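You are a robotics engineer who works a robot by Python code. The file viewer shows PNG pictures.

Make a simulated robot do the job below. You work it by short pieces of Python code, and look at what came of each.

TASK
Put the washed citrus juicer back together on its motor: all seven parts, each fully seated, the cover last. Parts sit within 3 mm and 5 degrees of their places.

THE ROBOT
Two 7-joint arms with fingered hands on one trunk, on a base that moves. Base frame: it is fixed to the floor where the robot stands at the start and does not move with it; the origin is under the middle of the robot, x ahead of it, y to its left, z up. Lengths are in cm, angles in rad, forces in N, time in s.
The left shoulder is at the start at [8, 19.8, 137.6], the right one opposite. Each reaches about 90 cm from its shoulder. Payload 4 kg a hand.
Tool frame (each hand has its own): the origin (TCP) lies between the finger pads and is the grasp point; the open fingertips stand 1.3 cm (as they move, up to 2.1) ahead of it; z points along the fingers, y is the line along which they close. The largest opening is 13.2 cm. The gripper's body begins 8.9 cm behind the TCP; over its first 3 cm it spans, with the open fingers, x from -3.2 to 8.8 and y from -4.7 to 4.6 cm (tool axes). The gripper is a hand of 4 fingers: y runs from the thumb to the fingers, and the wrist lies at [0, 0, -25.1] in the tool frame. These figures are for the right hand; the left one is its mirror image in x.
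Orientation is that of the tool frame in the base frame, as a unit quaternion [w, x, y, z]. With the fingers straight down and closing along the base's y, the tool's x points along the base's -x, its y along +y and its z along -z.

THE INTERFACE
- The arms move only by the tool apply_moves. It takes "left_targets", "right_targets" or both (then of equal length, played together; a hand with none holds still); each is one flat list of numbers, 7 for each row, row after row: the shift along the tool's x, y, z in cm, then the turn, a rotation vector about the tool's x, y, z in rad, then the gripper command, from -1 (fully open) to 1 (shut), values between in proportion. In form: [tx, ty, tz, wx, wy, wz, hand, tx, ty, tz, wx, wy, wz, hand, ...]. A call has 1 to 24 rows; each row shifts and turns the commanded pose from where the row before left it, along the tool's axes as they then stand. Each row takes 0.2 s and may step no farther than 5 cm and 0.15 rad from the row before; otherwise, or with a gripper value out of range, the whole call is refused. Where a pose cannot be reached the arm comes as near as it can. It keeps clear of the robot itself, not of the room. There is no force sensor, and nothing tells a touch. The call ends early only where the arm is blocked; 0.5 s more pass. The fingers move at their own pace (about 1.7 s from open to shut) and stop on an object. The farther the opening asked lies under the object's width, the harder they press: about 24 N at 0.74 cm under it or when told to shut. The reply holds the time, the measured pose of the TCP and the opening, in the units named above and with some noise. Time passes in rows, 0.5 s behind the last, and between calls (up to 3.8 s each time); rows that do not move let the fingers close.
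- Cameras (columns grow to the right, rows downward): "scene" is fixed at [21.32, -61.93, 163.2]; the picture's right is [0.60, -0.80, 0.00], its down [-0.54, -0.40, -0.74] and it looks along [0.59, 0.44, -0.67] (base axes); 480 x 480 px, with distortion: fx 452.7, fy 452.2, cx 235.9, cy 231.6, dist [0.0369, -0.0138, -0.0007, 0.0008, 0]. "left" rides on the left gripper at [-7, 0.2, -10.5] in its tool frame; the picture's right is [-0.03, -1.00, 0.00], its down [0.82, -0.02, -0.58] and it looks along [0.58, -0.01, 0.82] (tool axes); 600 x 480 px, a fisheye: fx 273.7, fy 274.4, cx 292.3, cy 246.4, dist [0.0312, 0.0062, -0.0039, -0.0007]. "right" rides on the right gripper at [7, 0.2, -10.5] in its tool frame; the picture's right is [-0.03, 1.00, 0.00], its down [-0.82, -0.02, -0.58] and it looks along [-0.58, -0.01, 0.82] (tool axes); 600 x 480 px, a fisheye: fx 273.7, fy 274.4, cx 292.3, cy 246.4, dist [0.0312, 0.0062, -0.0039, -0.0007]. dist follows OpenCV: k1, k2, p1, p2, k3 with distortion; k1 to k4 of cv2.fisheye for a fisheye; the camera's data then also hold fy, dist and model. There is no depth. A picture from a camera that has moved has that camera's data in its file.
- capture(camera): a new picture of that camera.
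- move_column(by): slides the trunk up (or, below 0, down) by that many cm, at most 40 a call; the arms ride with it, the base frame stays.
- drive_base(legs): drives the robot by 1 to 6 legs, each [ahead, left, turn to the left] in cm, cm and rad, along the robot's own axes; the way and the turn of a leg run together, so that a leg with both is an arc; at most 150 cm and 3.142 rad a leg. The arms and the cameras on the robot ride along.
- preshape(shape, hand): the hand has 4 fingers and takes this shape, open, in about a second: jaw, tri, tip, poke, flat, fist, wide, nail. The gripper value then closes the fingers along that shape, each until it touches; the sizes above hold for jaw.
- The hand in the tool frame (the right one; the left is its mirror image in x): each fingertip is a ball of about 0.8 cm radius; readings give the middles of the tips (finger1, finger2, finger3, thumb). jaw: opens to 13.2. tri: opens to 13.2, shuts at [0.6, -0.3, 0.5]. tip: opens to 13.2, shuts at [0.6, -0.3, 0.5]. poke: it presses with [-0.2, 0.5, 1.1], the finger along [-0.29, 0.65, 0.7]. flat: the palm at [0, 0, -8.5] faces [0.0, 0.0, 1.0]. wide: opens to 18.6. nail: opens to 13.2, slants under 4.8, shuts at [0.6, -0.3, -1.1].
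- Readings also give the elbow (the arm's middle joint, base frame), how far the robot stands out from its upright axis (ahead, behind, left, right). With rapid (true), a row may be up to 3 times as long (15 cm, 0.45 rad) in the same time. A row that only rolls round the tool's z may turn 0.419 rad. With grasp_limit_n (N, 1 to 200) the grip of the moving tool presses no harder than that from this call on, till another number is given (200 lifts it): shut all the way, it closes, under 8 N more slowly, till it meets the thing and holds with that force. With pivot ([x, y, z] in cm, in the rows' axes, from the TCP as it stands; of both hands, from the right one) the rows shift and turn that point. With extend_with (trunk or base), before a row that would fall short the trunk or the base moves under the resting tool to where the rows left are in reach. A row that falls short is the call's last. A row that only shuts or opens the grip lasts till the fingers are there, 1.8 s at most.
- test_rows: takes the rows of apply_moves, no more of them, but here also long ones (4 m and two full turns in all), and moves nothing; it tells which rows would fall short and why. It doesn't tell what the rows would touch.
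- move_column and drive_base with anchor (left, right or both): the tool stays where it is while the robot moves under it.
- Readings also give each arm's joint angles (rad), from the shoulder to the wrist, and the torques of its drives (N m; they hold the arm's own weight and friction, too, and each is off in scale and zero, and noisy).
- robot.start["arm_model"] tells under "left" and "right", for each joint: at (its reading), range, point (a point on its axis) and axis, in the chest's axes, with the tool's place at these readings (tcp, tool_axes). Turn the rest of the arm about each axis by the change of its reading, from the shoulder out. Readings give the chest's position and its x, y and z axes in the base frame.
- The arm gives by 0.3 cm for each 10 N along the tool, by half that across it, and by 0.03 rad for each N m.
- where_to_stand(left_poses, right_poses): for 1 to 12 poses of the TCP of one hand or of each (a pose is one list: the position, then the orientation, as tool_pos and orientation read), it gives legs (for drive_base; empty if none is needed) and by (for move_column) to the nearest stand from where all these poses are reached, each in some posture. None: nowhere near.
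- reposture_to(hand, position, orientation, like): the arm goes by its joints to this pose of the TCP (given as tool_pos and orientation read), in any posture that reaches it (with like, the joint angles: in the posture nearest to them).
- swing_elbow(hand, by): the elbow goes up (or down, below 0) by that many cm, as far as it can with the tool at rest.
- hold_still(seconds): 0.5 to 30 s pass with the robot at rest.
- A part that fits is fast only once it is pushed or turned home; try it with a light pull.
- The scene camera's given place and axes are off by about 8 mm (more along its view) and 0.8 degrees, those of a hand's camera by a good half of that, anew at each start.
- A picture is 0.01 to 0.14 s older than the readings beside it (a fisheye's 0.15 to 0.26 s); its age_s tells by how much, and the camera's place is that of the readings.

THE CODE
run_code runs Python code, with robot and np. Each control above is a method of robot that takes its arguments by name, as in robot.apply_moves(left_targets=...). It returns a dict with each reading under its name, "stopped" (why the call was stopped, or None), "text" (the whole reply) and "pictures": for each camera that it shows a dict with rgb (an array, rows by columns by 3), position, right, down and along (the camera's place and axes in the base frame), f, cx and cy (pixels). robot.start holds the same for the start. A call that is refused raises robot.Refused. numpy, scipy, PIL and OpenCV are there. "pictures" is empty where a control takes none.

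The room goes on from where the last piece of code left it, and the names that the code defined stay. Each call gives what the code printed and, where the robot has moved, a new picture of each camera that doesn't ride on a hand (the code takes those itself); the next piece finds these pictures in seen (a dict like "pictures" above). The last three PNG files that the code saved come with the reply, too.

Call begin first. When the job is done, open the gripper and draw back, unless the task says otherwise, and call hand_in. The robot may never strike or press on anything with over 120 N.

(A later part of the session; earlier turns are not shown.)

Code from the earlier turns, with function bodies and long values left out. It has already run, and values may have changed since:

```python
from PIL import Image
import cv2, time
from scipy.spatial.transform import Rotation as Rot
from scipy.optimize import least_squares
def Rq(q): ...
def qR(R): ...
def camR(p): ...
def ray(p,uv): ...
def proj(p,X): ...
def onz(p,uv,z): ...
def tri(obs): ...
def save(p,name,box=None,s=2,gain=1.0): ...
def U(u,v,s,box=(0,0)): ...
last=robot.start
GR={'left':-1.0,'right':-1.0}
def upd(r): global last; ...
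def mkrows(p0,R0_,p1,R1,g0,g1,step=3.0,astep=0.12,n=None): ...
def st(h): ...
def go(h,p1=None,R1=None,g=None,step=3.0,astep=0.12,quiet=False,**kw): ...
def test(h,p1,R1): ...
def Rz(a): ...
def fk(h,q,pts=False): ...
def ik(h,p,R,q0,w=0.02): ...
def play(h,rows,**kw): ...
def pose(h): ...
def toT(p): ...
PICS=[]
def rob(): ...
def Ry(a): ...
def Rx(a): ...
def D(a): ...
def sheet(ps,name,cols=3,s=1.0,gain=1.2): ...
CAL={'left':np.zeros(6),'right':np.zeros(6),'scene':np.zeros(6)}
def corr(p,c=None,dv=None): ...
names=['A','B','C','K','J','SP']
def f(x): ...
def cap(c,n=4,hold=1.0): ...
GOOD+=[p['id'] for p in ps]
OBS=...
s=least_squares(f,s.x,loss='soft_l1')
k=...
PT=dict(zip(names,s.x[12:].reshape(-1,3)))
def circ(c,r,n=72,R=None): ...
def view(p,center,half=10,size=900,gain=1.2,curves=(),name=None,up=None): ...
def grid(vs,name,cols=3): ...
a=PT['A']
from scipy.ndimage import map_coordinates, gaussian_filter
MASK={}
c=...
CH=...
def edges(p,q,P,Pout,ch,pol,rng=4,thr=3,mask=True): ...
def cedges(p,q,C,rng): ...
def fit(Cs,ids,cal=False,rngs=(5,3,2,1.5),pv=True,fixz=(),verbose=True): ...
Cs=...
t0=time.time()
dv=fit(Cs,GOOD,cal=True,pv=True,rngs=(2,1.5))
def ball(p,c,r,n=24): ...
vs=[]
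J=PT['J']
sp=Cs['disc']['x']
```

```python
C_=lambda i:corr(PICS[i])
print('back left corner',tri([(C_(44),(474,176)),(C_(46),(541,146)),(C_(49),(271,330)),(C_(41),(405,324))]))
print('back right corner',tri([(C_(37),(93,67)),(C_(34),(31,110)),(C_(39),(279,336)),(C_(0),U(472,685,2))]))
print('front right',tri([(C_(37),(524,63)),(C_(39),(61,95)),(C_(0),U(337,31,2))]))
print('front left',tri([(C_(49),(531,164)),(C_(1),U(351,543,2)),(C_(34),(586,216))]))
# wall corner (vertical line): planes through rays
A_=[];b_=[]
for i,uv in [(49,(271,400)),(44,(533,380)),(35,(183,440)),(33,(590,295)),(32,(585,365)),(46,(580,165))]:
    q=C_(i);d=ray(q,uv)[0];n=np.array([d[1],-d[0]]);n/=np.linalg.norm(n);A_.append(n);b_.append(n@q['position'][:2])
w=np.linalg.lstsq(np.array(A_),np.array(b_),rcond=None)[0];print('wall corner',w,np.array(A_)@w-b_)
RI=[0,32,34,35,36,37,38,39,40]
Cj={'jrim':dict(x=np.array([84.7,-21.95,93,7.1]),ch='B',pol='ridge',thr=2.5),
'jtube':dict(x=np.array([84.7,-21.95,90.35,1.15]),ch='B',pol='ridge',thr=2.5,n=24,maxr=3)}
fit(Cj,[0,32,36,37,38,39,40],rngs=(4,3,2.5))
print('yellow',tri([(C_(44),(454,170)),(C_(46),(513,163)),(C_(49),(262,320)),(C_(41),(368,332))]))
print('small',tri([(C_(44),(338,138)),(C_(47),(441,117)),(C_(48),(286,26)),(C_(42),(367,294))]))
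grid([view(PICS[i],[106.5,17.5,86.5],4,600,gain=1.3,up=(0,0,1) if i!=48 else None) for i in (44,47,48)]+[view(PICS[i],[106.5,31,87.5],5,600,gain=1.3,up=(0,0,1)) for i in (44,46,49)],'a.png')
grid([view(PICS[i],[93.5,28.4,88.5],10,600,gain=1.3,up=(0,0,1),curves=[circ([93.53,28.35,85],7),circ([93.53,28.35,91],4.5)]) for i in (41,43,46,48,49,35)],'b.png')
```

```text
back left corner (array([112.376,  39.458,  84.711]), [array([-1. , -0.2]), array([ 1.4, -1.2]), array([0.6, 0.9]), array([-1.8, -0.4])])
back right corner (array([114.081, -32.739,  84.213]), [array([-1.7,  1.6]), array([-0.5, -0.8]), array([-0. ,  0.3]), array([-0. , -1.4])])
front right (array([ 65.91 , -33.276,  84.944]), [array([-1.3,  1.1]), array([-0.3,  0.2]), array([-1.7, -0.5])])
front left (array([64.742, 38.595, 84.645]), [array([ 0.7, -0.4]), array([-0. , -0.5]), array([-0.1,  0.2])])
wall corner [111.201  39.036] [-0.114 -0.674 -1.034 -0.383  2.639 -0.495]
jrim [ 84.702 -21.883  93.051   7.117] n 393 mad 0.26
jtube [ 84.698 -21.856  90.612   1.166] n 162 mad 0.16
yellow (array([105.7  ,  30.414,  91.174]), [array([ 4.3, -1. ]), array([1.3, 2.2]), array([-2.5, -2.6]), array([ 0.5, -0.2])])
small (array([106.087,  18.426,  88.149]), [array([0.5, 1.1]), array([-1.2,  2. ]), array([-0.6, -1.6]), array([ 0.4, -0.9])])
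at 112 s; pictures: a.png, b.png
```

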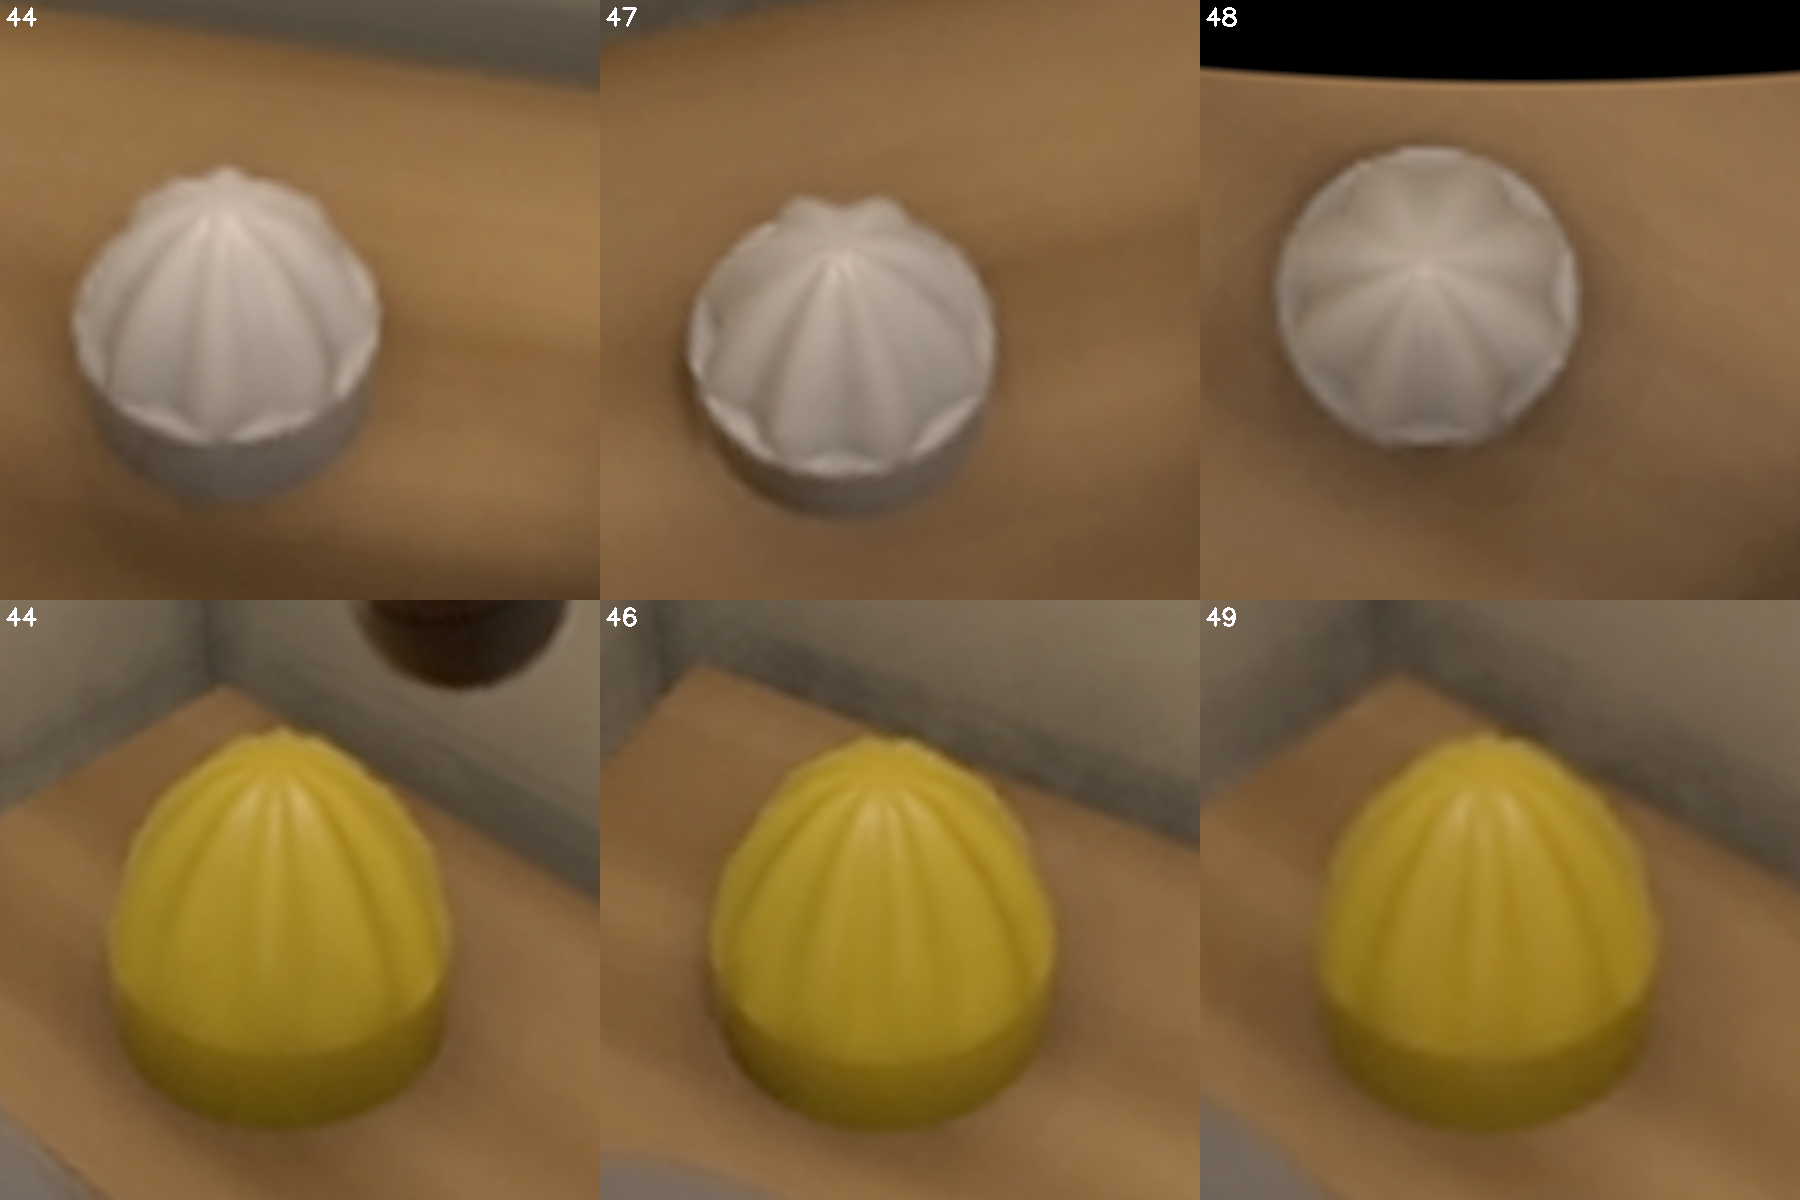

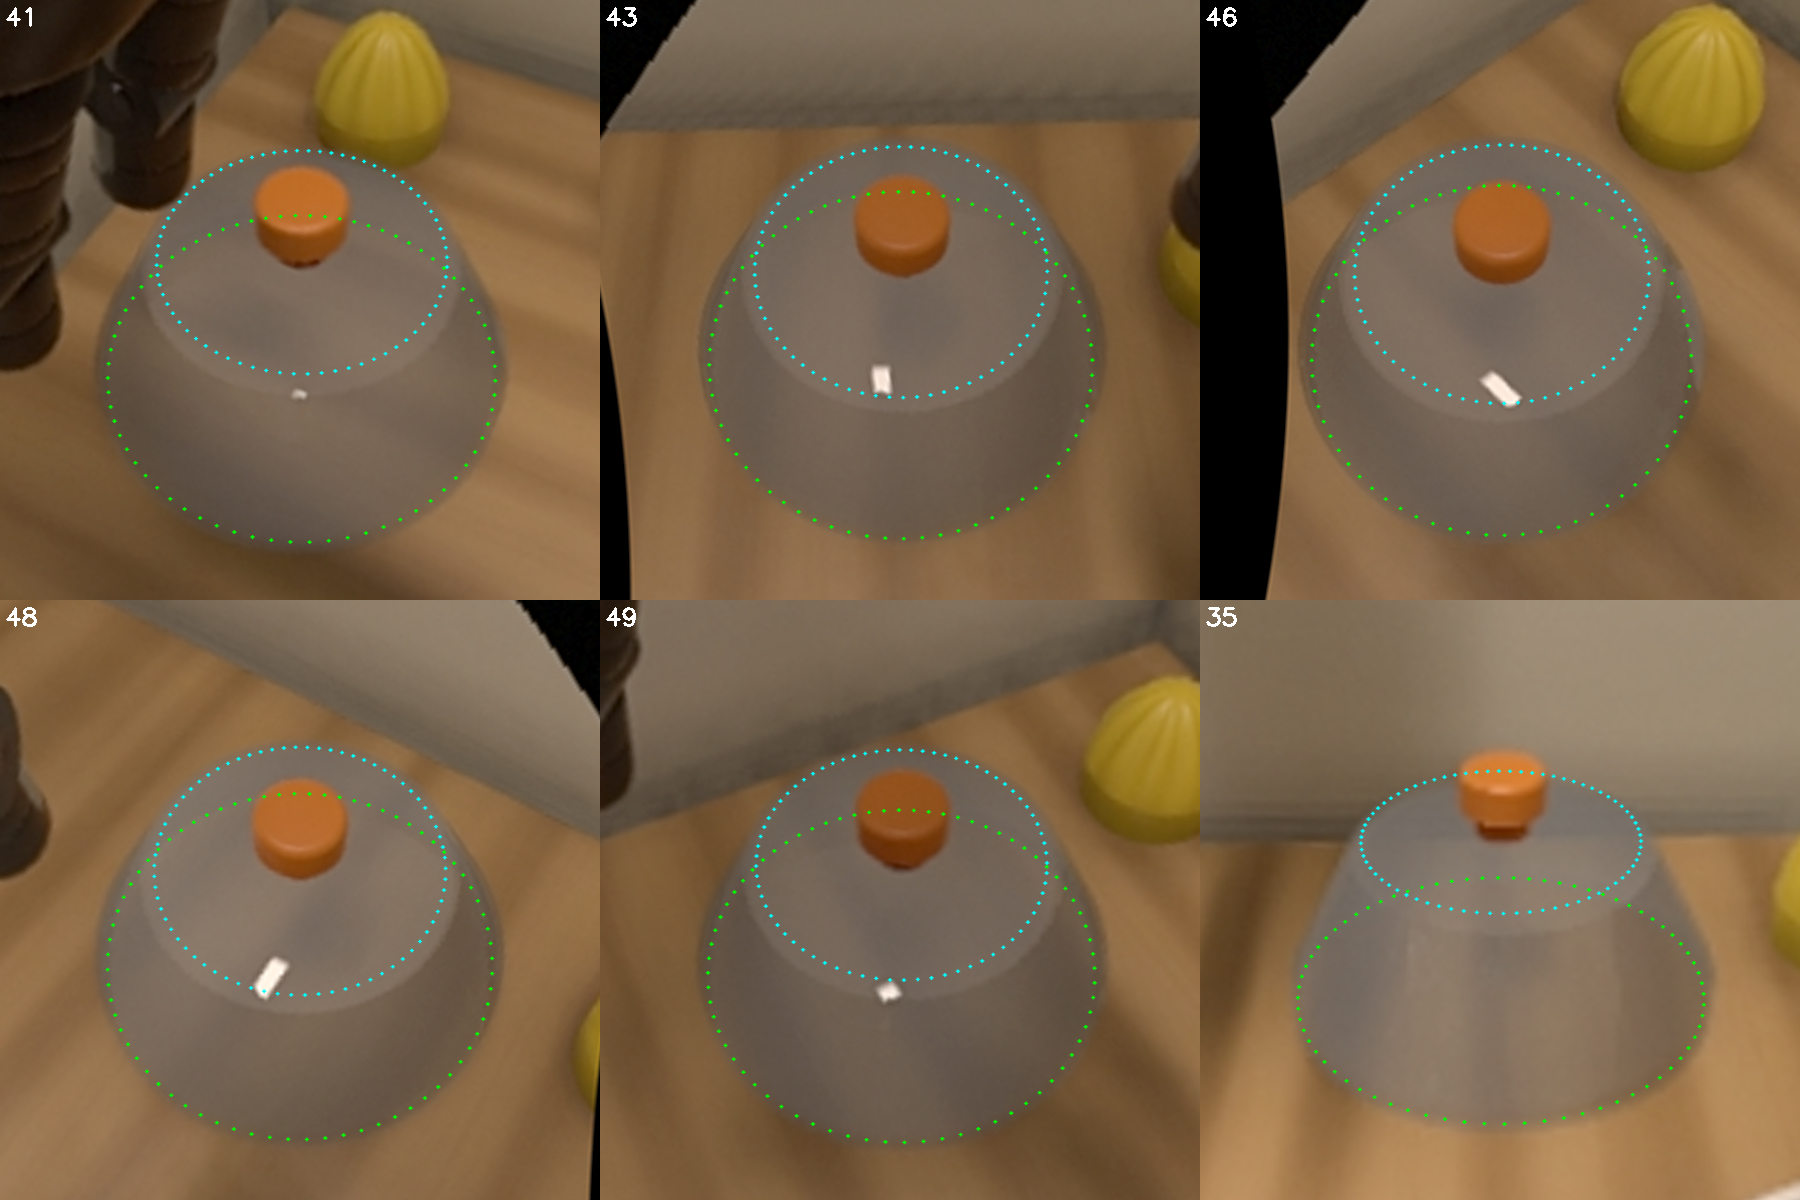

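```python
MC=np.array([101.88,4.81])
go('right',(96,-2,103),D(0),quiet=True)
ps=[]
for p,R in [((101,4.8,96),D(0)),((106,4.8,95.5),D(0)),((103,4.8,96),D(0.7)),((103,5,96),D(-0.6))]:
    go('right',p,R,step=2,astep=0.1); ps.append(cap('right',n=6))
go('right',(100,2,103),D(0),quiet=True)
grid([view(p,[*MC,92.4],1.6,450,gain=1.0,up=(0,0,1)) for p in ps],'a.png',4)
grid([view(p,[*MC,92.4],8.5,800,gain=0.9) for p in ps[:2]],'b.png',2)
print([p['id'] for p in ps])
```

```text
right at [101.039   4.907  96.12 ] err [0.039 0.107 0.12 ] rot err [-0.     0.002 -0.003] w 13.2
right at [106.025   4.813  95.37 ] err [ 0.025  0.013 -0.13 ] rot err [-0.     0.002  0.007] w 13.2
right at [102.719   4.71   96.13 ] err [-0.281 -0.09   0.13 ] rot err [-0.002 -0.008 -0.001] w 13.2
right at [102.93    5.103  95.78 ] err [-0.07   0.103 -0.22 ] rot err [0.001 0.008 0.003] w 13.2
[50, 51, 52, 53]
at 128 s; pictures: scene, a.png, b.png
```

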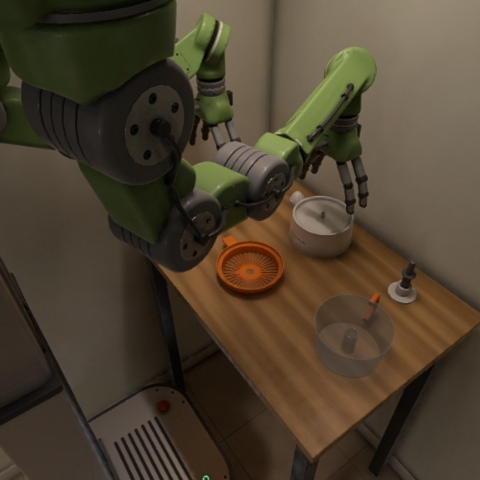

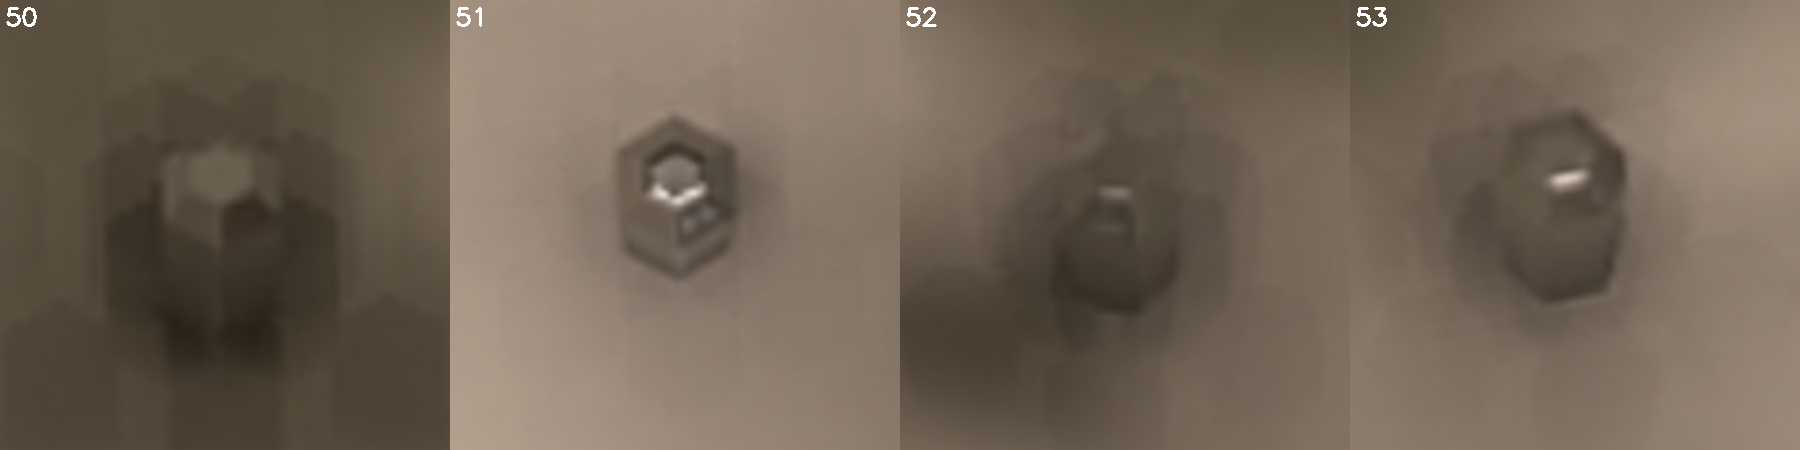

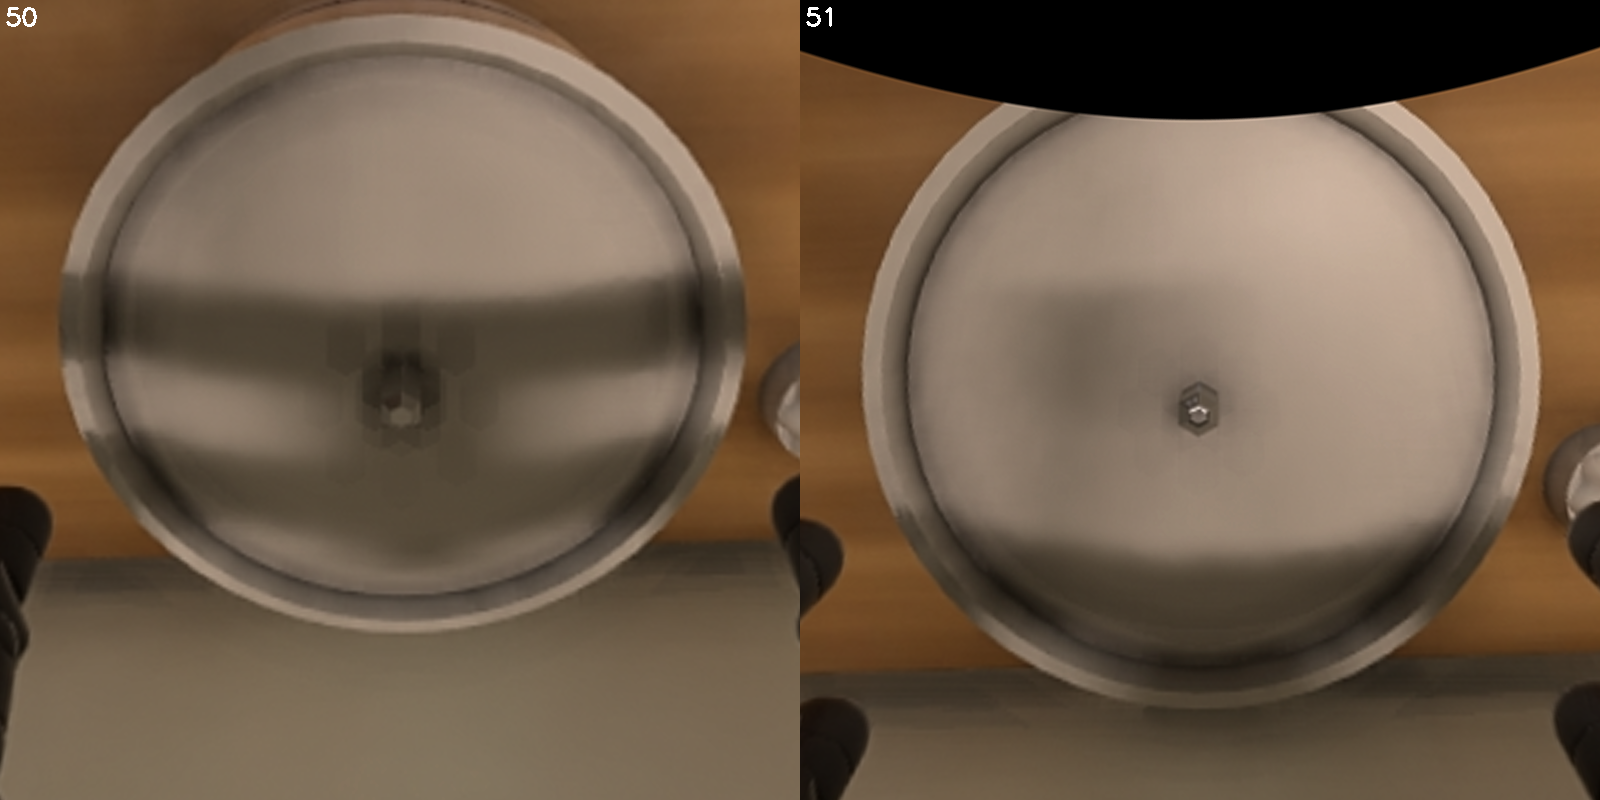

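```python
def ortho(p,c,half,size=450,gain=1.0,curves=(),norm=False):
    q=corr(p);g=-(np.arange(size)-(size-1)/2)/(size/2)*half
    X=np.stack([c[0]+g[:,None]+0*g[None,:],c[1]+g[None,:]+0*g[:,None],np.full((size,size),c[2])],-1)
    uv=proj(q,X.reshape(-1,3)).reshape(size,size,2).astype(np.float32)
    a=cv2.remap(p['rgb'],uv[...,0],uv[...,1],cv2.INTER_CUBIC).astype(float)
    if norm: lo,hi=np.percentile(a,[0.5,99]);a=np.clip((a-lo)/(hi-lo),0,1)*255
    a=np.clip(255*(a/255.)**(1/gain),0,255).astype(np.uint8)
    cols=[(0,255,0),(0,255,255),(255,0,255),(60,120,255),(255,255,0),(255,0,0)]
    for k,cv_ in enumerate(curves):
        cv_=np.array(cv_).reshape(-1,3);d=cv_-q['position'];Y=q['position']+d*((c[2]-q['position'][2])/d[:,2])[:,None]
        for y in Y:
            u=(size-1)/2-(y[1]-c[1])/half*size/2;v=(size-1)/2-(y[0]-c[0])/half*size/2
            cv2.circle(a,(int(u*16),int(v*16)),22,cols[k%6],-1,cv2.LINE_AA,4)
    return dict(rgb=a,id=p['id'])
def hexa(c,af,ang,n=4,N=6):
    r=af/2/np.cos(np.pi/N);V=[np.array(c)+[r*np.cos(ang+k*2*np.pi/N),r*np.sin(ang+k*2*np.pi/N),0] for k in range(N+1)]
    return np.array([V[k]+(V[k+1]-V[k])*j/n for k in range(N) for j in range(n)])
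grid([ortho(PICS[i],[*MC,92.7],1.2,curves=[hexa([*MC,92.8],0.8,0,2)],norm=True) for i in (50,51,52,53)],'a.png',4)
SP=np.array([104.39,-18.68])
go('right',(102,-18.7,103),D(0),quiet=True)
ps=[]
for p,R in [((104,-18.7,96),D(0)),((108,-18.7,96),D(0)),((104.4,-18.7,96.5),D(-0.6)),((104.4,-18.7,96.5),D(0.6))]:
    go('right',p,R,step=2,astep=0.1); ps.append(cap('right',n=6))
go('right',(100,-18.7,103),D(0),quiet=True)
grid([view(p,[*SP,93],3,450,gain=1.0,up=(0,0,1)) for p in ps]+[ortho(p,[*SP,94.8],1.5,norm=True) for p in ps],'b.png',4)
print([p['id'] for p in ps])
```

```text
right at [103.893 -18.656  95.92 ] err [-0.107  0.044 -0.08 ] rot err [-0.001  0.004 -0.001] w 13.2
right at [108.069 -18.841  96.04 ] err [ 0.069 -0.141  0.04 ] rot err [-0.001  0.004 -0.001] w 13.2
right at [104.362 -18.642  96.46 ] err [-0.038  0.058 -0.04 ] rot err [ 0.001 -0.004  0.003] w 13.2
right at [104.264 -18.6    96.6  ] err [-0.136  0.1    0.1  ] rot err [-0.002 -0.005 -0.003] w 13.2
[54, 55, 56, 57]
at 143 s; pictures: scene, a.png, b.png
```

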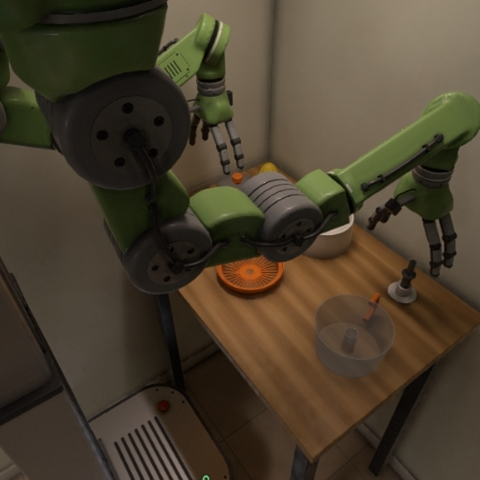

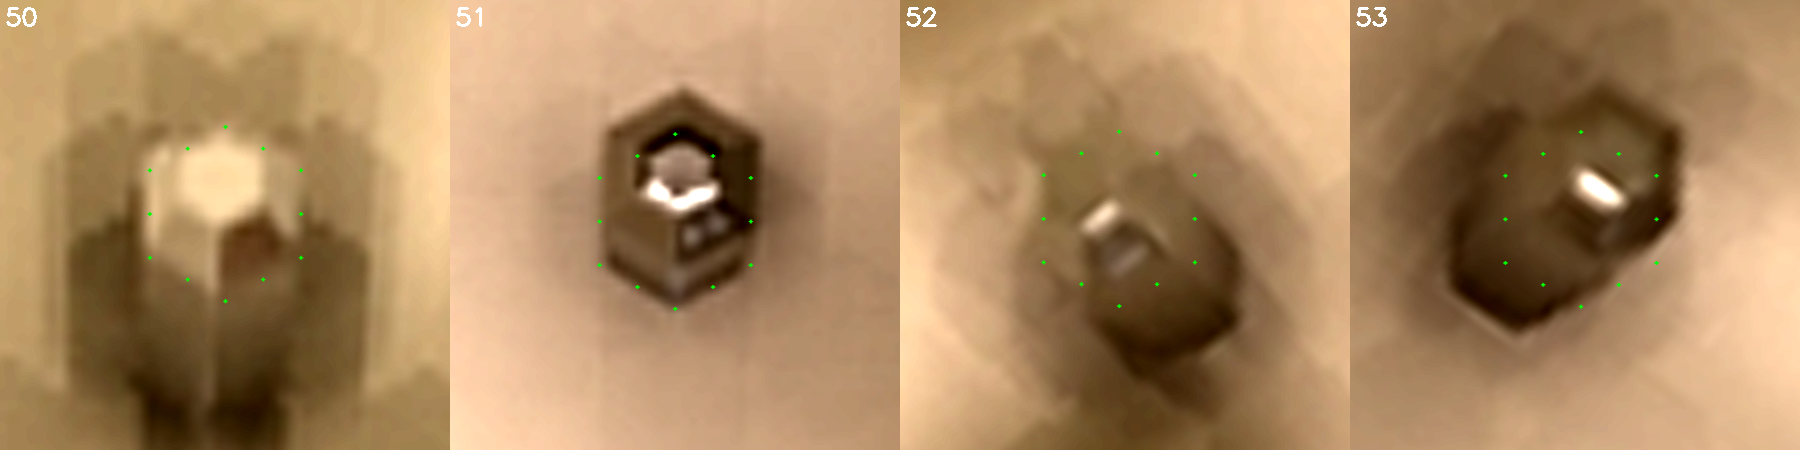

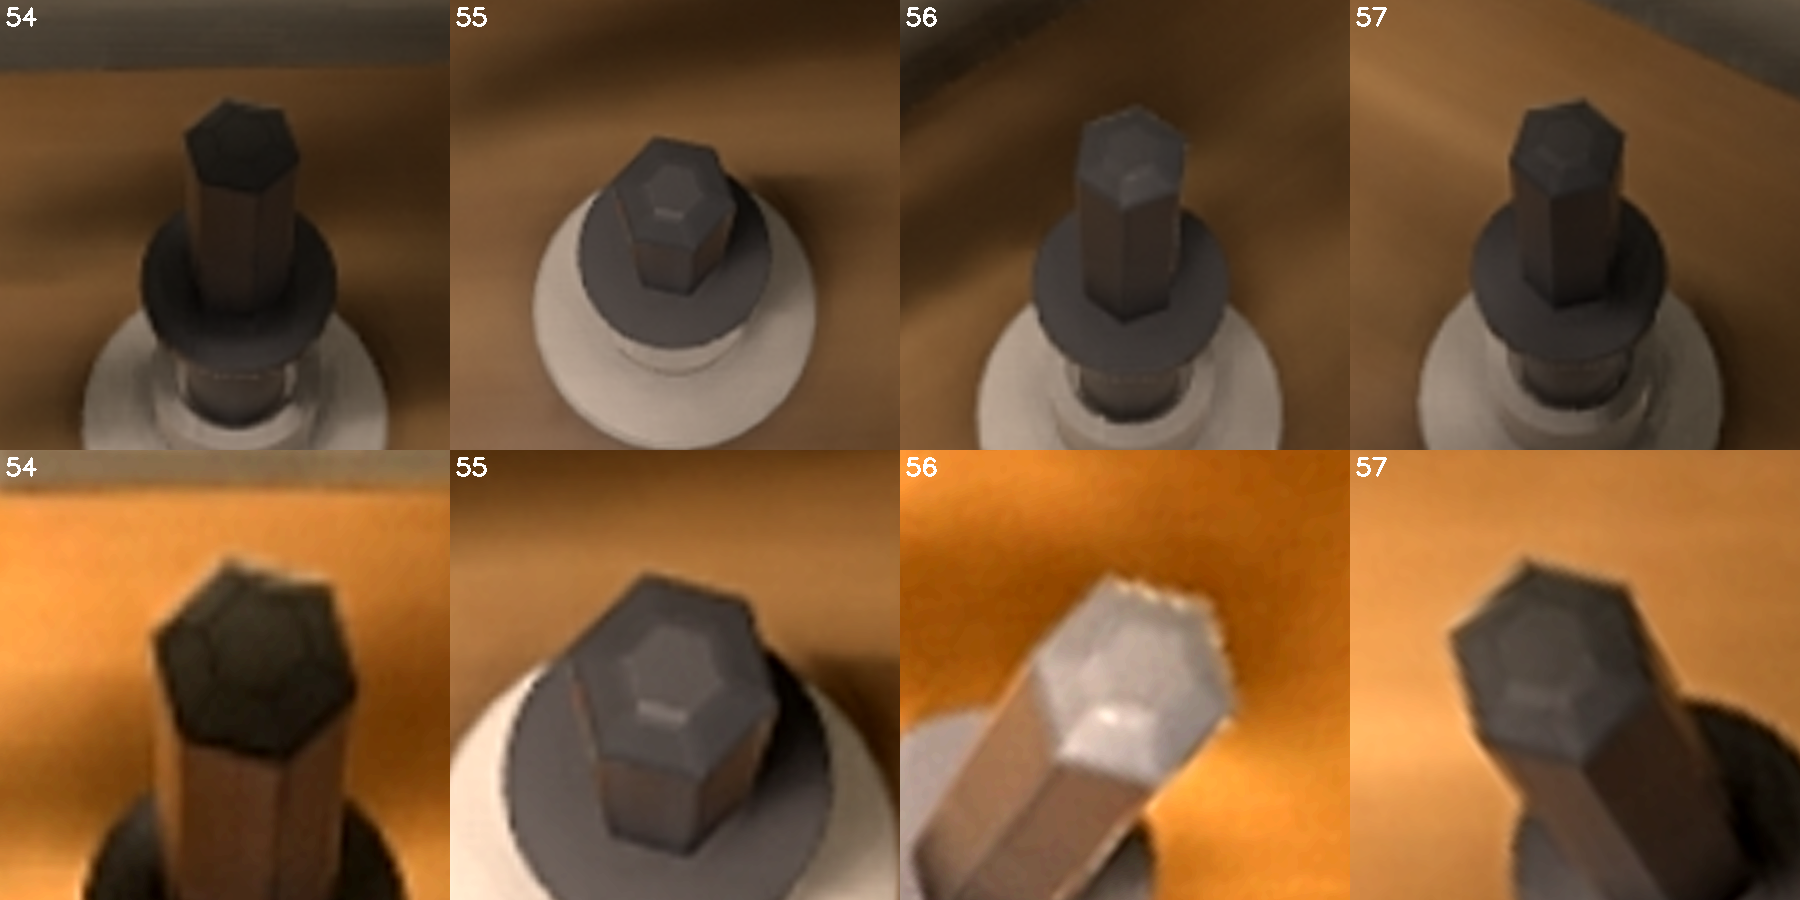

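```python
go('right',(90,-18,105),D(0),quiet=True)
def grip(h,g,**kw):
    GR[h]=g
    r=play(h,[[0,0,0,0,0,0,g]],**kw); return r
def tips(h): return np.array(last[h+'_fingertips'])
ps=[]
for sh in ('tip','tri','jaw','wide'):
    upd(robot.preshape(shape=sh,hand='right'))
    for g in (-1,-0.5,0,0.4,0.7,0.85):
        grip('right',g); print(sh,g,last['right_gripper_width'],tips('right').round(2).tolist())
        if (sh!='wide' and g==0.7) or (sh=='wide' and g==-0.5): 
            ps.append(cap('right',n=1,hold=0.5)); ps.append(cap('left',n=1,hold=0))
grip('right',-1)
sheet(ps[::2],'a.png',2,gain=1.6)
t=pose('right')[0]
print(last['text'])
```

```text
tip -1 13.2 [[1.83, 7.4, 0.47], [-1.77, 7.38, 0.51], [-1.84, -7.37, 0.53], [1.75, -7.39, 0.46]]
tip -0.5 9.53 [[1.85, 5.56, 0.52], [-1.83, 5.58, 0.42], [-1.84, -5.6, 0.57], [1.77, -5.8, 0.53]]
tip 0 6.26 [[1.79, 3.81, 0.5], [-1.8, 3.75, 0.51], [-1.83, -3.77, 0.57], [1.79, -4.01, 0.45]]
tip 0.4 3.86 [[1.83, 2.75, 0.67], [-1.81, 2.71, 0.6], [-1.81, -2.75, 0.57], [1.78, -2.83, 0.52]]
tip 0.7 1.9 [[1.85, 1.73, 0.44], [-1.76, 1.66, 0.51], [-1.81, -1.66, 0.55], [1.79, -1.81, 0.42]]
tip 0.85 0.86 [[1.75, 1.18, 0.43], [-1.89, 1.12, 0.51], [-1.81, -1.17, 0.52], [1.84, -1.13, 0.4]]
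tri -1 13.11 [[1.74, 7.38, 0.56], [-1.76, 7.36, 0.5], [-1.85, -7.35, 0.68], [1.82, -7.52, 0.5]]
tri -0.5 9.52 [[1.76, 5.62, 0.53], [-1.74, 5.61, 0.54], [-1.82, -5.64, 0.47], [1.74, -5.73, 0.44]]
tri 0 6.52 [[1.76, 3.99, 0.65], [-1.83, 4.12, 0.63], [-1.82, -3.94, 0.52], [1.76, -4.07, 0.48]]
tri 0.4 3.92 [[1.83, 2.71, 0.51], [-1.77, 2.72, 0.49], [-1.8, -2.69, 0.43], [1.74, -2.77, 0.47]]
tri 0.7 1.83 [[1.86, 1.41, 0.4], [-1.78, 1.26, 0.37], [-1.76, -1.39, 0.39], [1.76, -1.38, 0.4]]
tri 0.85 0.96 [[1.83, 0.71, 0.25], [-1.77, 0.68, 0.32], [-1.81, -0.82, 0.32], [1.78, -0.96, 0.47]]
jaw -1 13.19 [[1.81, 7.36, 0.51], [-1.82, 7.44, 0.51], [-1.82, -7.42, 0.55], [1.81, -7.49, 0.5]]
jaw -0.5 9.54 [[1.75, 5.65, 0.52], [-1.78, 5.66, 0.52], [-1.79, -5.68, 0.53], [1.76, -5.79, 0.47]]
jaw 0 6.52 [[1.81, 4.1, 0.67], [-1.85, 4.15, 0.63], [-1.7, -4.06, 0.6], [1.77, -4.13, 0.55]]
jaw 0.4 3.37 [[1.8, 1.97, 0.28], [-1.78, 2.04, 0.2], [-1.83, -1.95, 0.26], [1.83, -2.21, 0.41]]
jaw 0.7 2.06 [[1.79, 1.71, 0.51], [-1.89, 1.73, 0.55], [-1.86, -1.68, 0.52], [1.8, -1.73, 0.53]]
jaw 0.85 1.03 [[1.8, 1.17, 0.56], [-1.79, 1.24, 0.49], [-1.76, -1.23, 0.45], [1.8, -1.35, 0.44]]
wide -1 18.59 [[1.83, 10.16, -1.27], [-1.81, 10.24, -1.2], [-1.84, -10.22, -1.26], [1.77, -10.11, -1.4]]
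wide -0.5 13.59 [[1.76, 7.73, 0.39], [-1.84, 7.65, 0.35], [-1.87, -7.75, 0.32], [1.78, -7.82, 0.37]]
wide 0 9.11 [[1.81, 5.34, 0.54], [-1.79, 5.35, 0.6], [-1.73, -5.37, 0.53], [1.77, -5.42, 0.53]]
wide 0.4 5.45 [[1.79, 3.45, 0.53], [-1.76, 3.47, 0.56], [-1.81, -3.46, 0.47], [1.78, -3.55, 0.44]]
wide 0.7 2.49 [[1.78, 1.51, 0.31], [-1.81, 1.4, 0.29], [-1.79, -1.48, 0.33], [1.86, -1.73, 0.41]]
wide 0.85 1.35 [[1.81, 1.38, 0.45], [-1.77, 1.38, 0.46], [-1.8, -1.29, 0.36], [1.77, -1.4, 0.45]]
t: 180.0
left_tool_pos: [89.78, -1.38, 105.03]
left_orientation: [0.002, 0.988, -0.154, 0.002]
left_gripper_width: 13.19
left_shape: jaw
left_fingertips: [[-1.77, 7.36, 0.56], [1.78, 7.41, 0.49], [1.79, -7.39, 0.45], [-1.8, -7.41, 0.54]]
left_joint angles: [0.012, -0.644, 1.503, 1.114, 2.1, 2.578, 0.517]
left_joint torques: [-0.55, 6.12, 11.88, 6.45, -0.16, 0.08, 0.09]
left_elbow: [60.95, 7.36, 121.41]
right_tool_pos: [80.23, -44.67, 104.89]
right_orientation: [-0.003, 0.153, 0.988, 0.001]
right_gripper_width: 18.51
right_shape: wide
right_fingertips: [[1.82, 10.16, -1.18], [-1.87, 10.21, -1.21], [-1.75, -10.12, -1.2], [1.79, -10.14, -1.45]]
right_joint angles: [0.106, -0.398, 1.41, 0.948, 2.096, 2.574, 0.415]
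right_joint torques: [-0.04, 8.71, 13.24, 6.03, -0.17, -0.04, 0.13]
right_elbow: [53.16, -32.6, 122.0]
right joints allow a turn about the tool's z of: [2.793, -3.491]
trunk travel left (down, up): [-83.9, 0.1]
robot x, y, heading: [42.82, -7.58, -0.312]
stands out: [53.1, 27.5, 28.4, 35.2]
chest position: [43.05, -7.54, 143.22]
chest axes: [[0.9519, -0.3066, -0.0016], [0.3066, 0.9519, 0.0001], [0.0015, -0.0006, 1.0]]
at 180 s; pictures: scene, a.png
```

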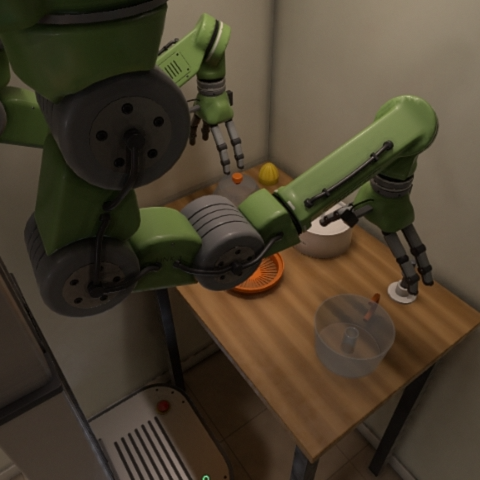

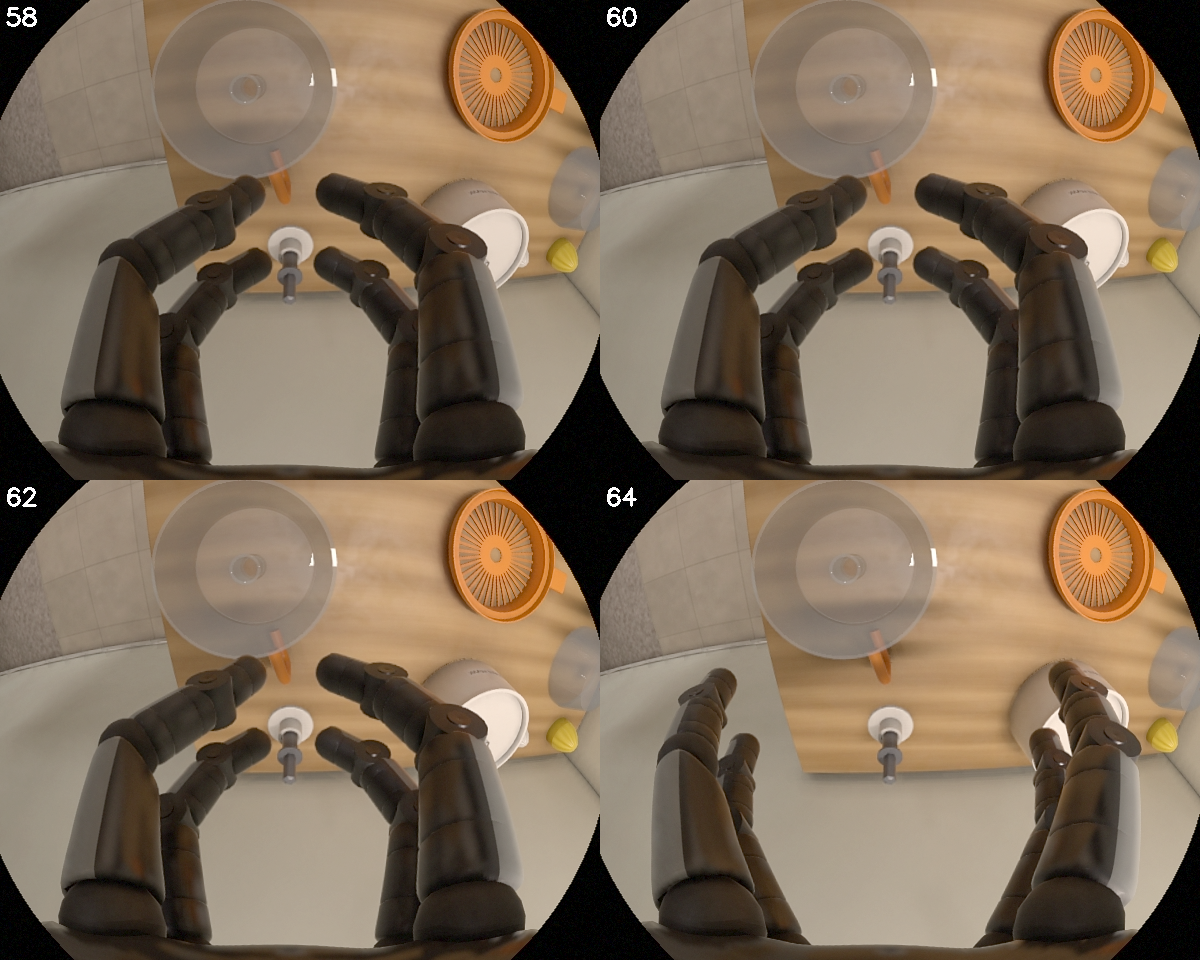

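```python
def planeview(p,c,ax,ay,half,size=600,gain=1.0,ticks=1.0):
    q=corr(p);g=(np.arange(size)-(size-1)/2)/(size/2)*half
    X=np.array(c)+g[None,:,None]*np.array(ax)+g[:,None,None]*np.array(ay)
    uv=proj(q,X.reshape(-1,3)).reshape(size,size,2).astype(np.float32)
    a=cv2.remap(p['rgb'],uv[...,0],uv[...,1],cv2.INTER_CUBIC).astype(float)
    a=np.clip(255*(a/255.)**(1/gain),0,255).astype(np.uint8)
    if ticks:
        n=int(half/ticks)
        for i in range(-n,n+1):
            for j in range(-n,n+1):
                cv2.circle(a,(int(((size-1)/2+i*ticks/half*size/2)*16),int(((size-1)/2+j*ticks/half*size/2)*16)),30 if i==0 or j==0 else 16,(0,255,0) if i==0 or j==0 else (0,255,255),-1,cv2.LINE_AA,4)
    return dict(rgb=a,id=p['id'])
vs=[]
for i in (64,62):
    p=PICS[i];t,R=p['tool'];vs.append(planeview(p,t+R@[-1.8,0,0],R[:,1],R[:,2],10,850,2.0))
grid(vs,'a.png')
print('handle',tri([(C_(0),U(385,556,1))][:0]+[(C_(39),(293,253)),(C_(40),(295,284)),(C_(36),(391,80)),(C_(37),(261,190))]))
```

```text
handle (array([ 94.917, -18.778,  90.797]), [array([ 1.3, -0.7]), array([ 1.2, -2.8]), array([ 6.9, -1.6]), array([-0.5,  2. ])])
at 180 s; pictures: a.png
```

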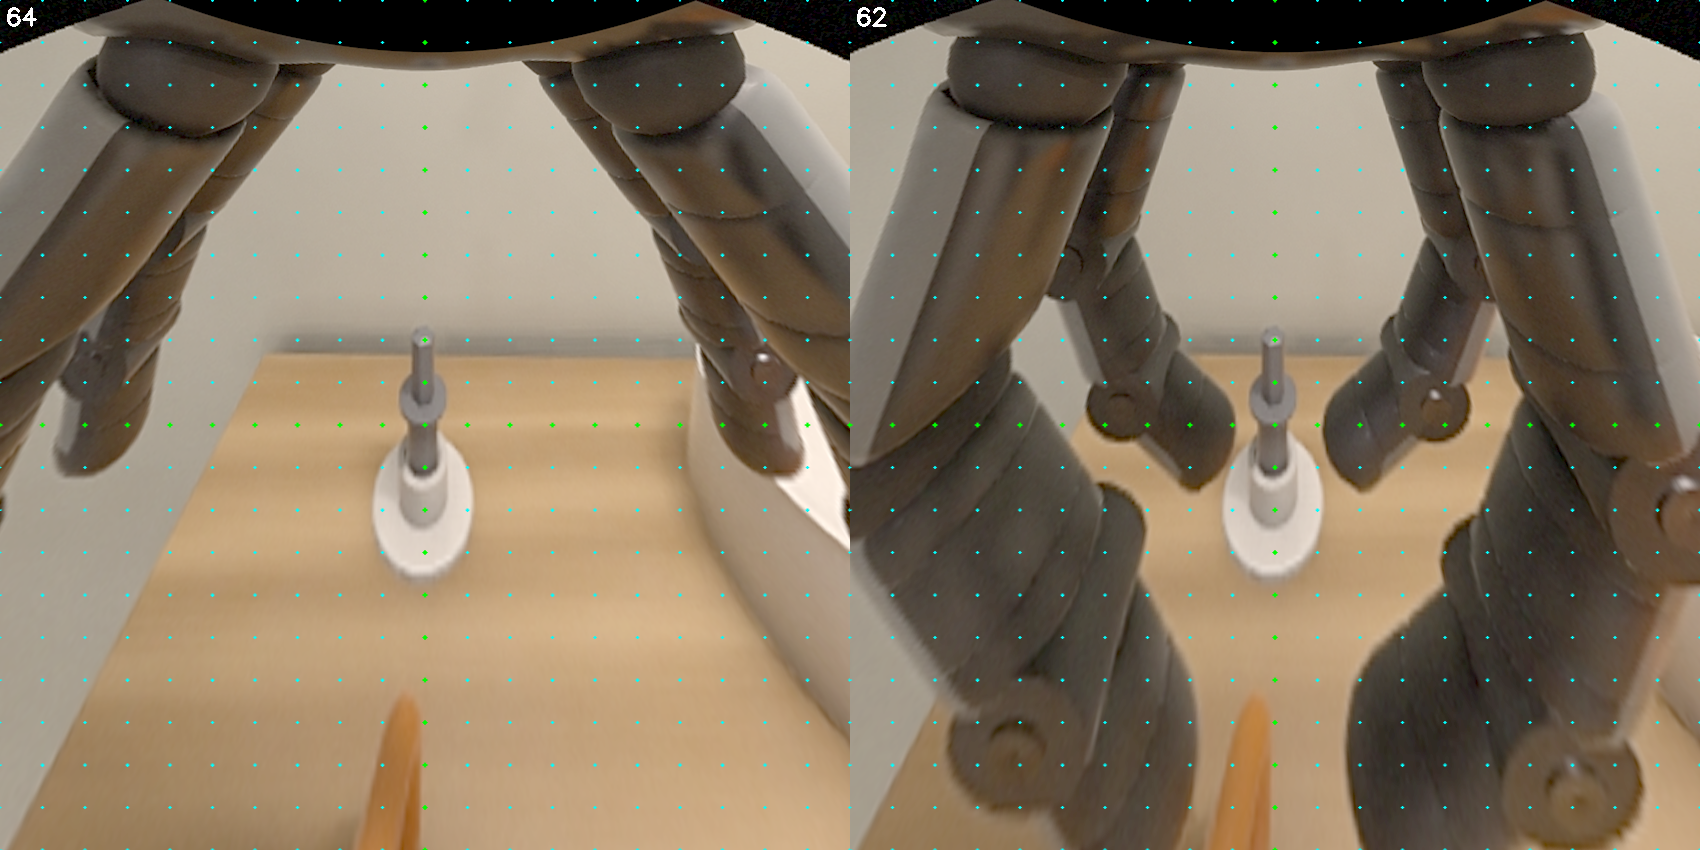

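```python
def settle(s=0.6): return upd(robot.hold_still(seconds=s))
def fine(h,p,R,tol=0.06,n=4,quiet=False,**kw):
    p=np.array(p,float)
    for i in range(n):
        settle(); t,Rm=pose(h)
        e=np.linalg.norm(t-p);a=np.linalg.norm(Rot.from_matrix(Rm@R.T).as_rotvec())
        if e<tol and a<0.004: break
        go(h,p,R,quiet=True,**kw)
    else: settle()
    t,Rm=pose(h)
    if not quiet: print(h,'fine',t,'err',t-p,'rot',Rot.from_matrix(Rm@R.T).as_rotvec(),'w',last[h+'_gripper_width'],'it',i)
def rel(h,d,step=1.0,yaw=0,astep=0.1,quiet=False,**kw):
    p0,R0_=pose(h)
    r=play(h,mkrows(p0,R0_,p0+np.array(d,float),Rz(yaw)@R0_,GR[h],GR[h],step,astep),**kw)
    if not quiet: t,R=pose(h);print(h,'rel',t,'moved',t-p0,'z',R[:,2],'w',last[h+'_gripper_width'])
    return r
JC=np.array([84.70,-21.88])
go('right',(*JC,100),D(1.15),quiet=True)
fine('right',(*JC,96),D(1.15))
go('right',(*JC,92.2),D(1.15),step=1,quiet=True)
fine('right',(*JC,92.2),D(1.15))
p=cap('right',n=2)
view(p,[*JC,91],12,900,gain=1.4,curves=[circ([*JC,93.05],7.12)],name='a.png');
```

```text
right fine [ 84.817 -21.648  95.97 ] err [ 0.117  0.232 -0.03 ] rot [-0.004 -0.004 -0.001] w 18.51 it 3
right fine [ 84.722 -21.878  92.24 ] err [0.022 0.002 0.04 ] rot [-0.003 -0.003 -0.001] w 18.51 it 3
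at 195 s; pictures: scene, a.png
```

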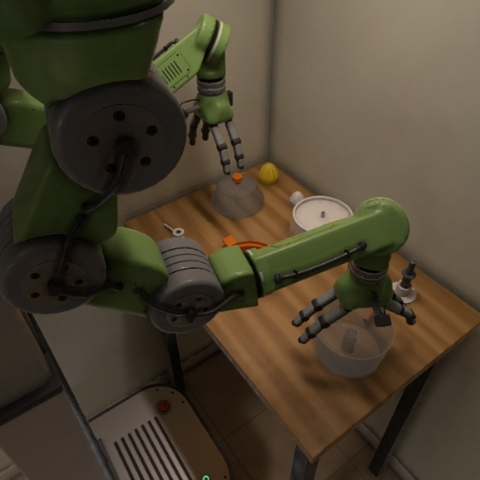

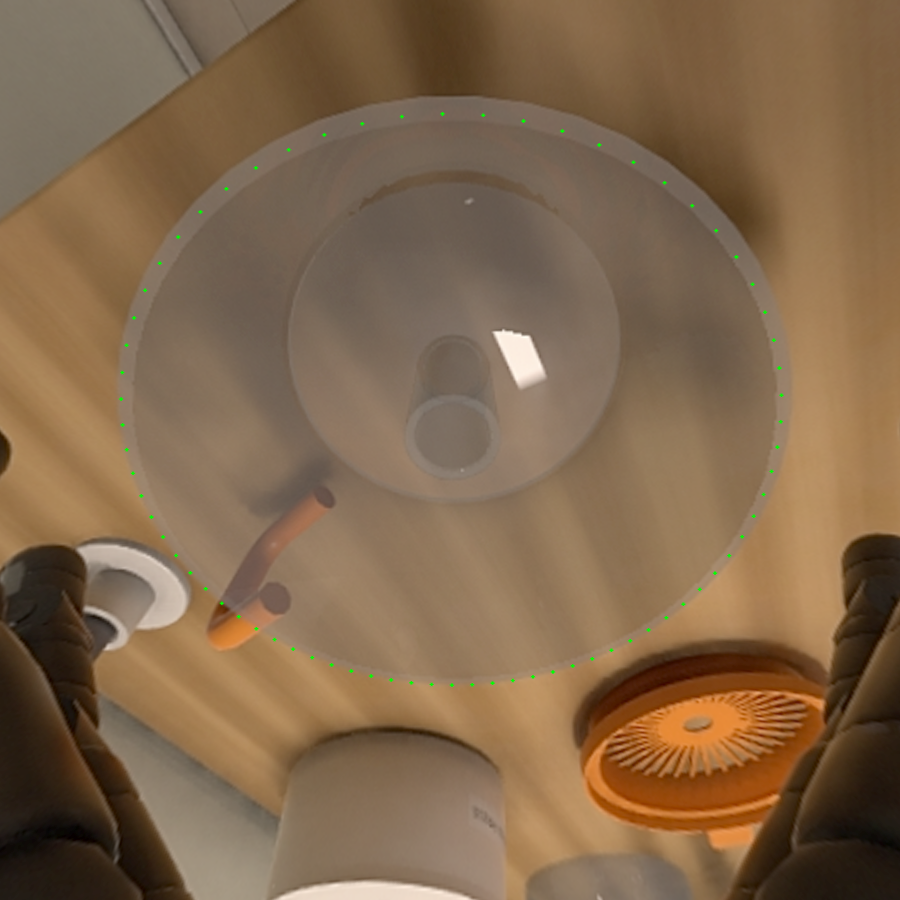

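```python
grip('right',-0.7,grasp_limit_n=14); print(last['right_gripper_width'],tips('right'))
grip('right',1,grasp_limit_n=14); settle(1); print(last['right_gripper_width'],tips('right')); st('right')
pA=cap('right',n=2,hold=0)
rel('right',[0,0,2],step=0.5)
pB=cap('right',n=2); print(last['right_gripper_width'],tips('right'))
t,R=pose('right');tA,RA=pA['tool']
def held(p,pref,X):
    t,R=p['tool'];t0,R0_=pref['tool']; return (np.array(X)-t0)@R0_@R.T+t
grid([view(q,held(q,pA,[*JC,91]),12,800,gain=1.4,curves=[held(q,pA,circ([*JC,93.05],7.12)),held(q,pA,circ([*JC,90.6],1.17,16))]) for q in (pA,pB)],'a.png')
```

```text
15.72 [[ 1.75  8.7  -0.26]
 [-1.93  8.73 -0.32]
 [-1.9  -8.64 -0.35]
 [ 1.79 -8.69 -0.21]]
13.97 [[ 1.75  7.83  0.16]
 [-1.8   7.61  0.34]
 [-1.78 -7.74  0.31]
 [ 1.92 -7.81  0.16]]
right pos [ 84.802 -21.831  92.31 ] z [ 0.003 -0.    -1.   ] y [-0.912  0.41  -0.003] w 13.97 q [0.23, -0.583, 1.229, 1.04, 2.44, 2.073, -0.513] t 198.8
right rel [ 84.654 -21.731  94.16 ] moved [-0.147  0.1    1.85 ] z [ 0.003 -0.    -1.   ] w 13.96
13.96 [[ 1.75  7.83  0.16]
 [-1.8   7.61  0.34]
 [-1.78 -7.74  0.31]
 [ 1.92 -7.81  0.16]]
at 201 s; pictures: scene, a.png
```

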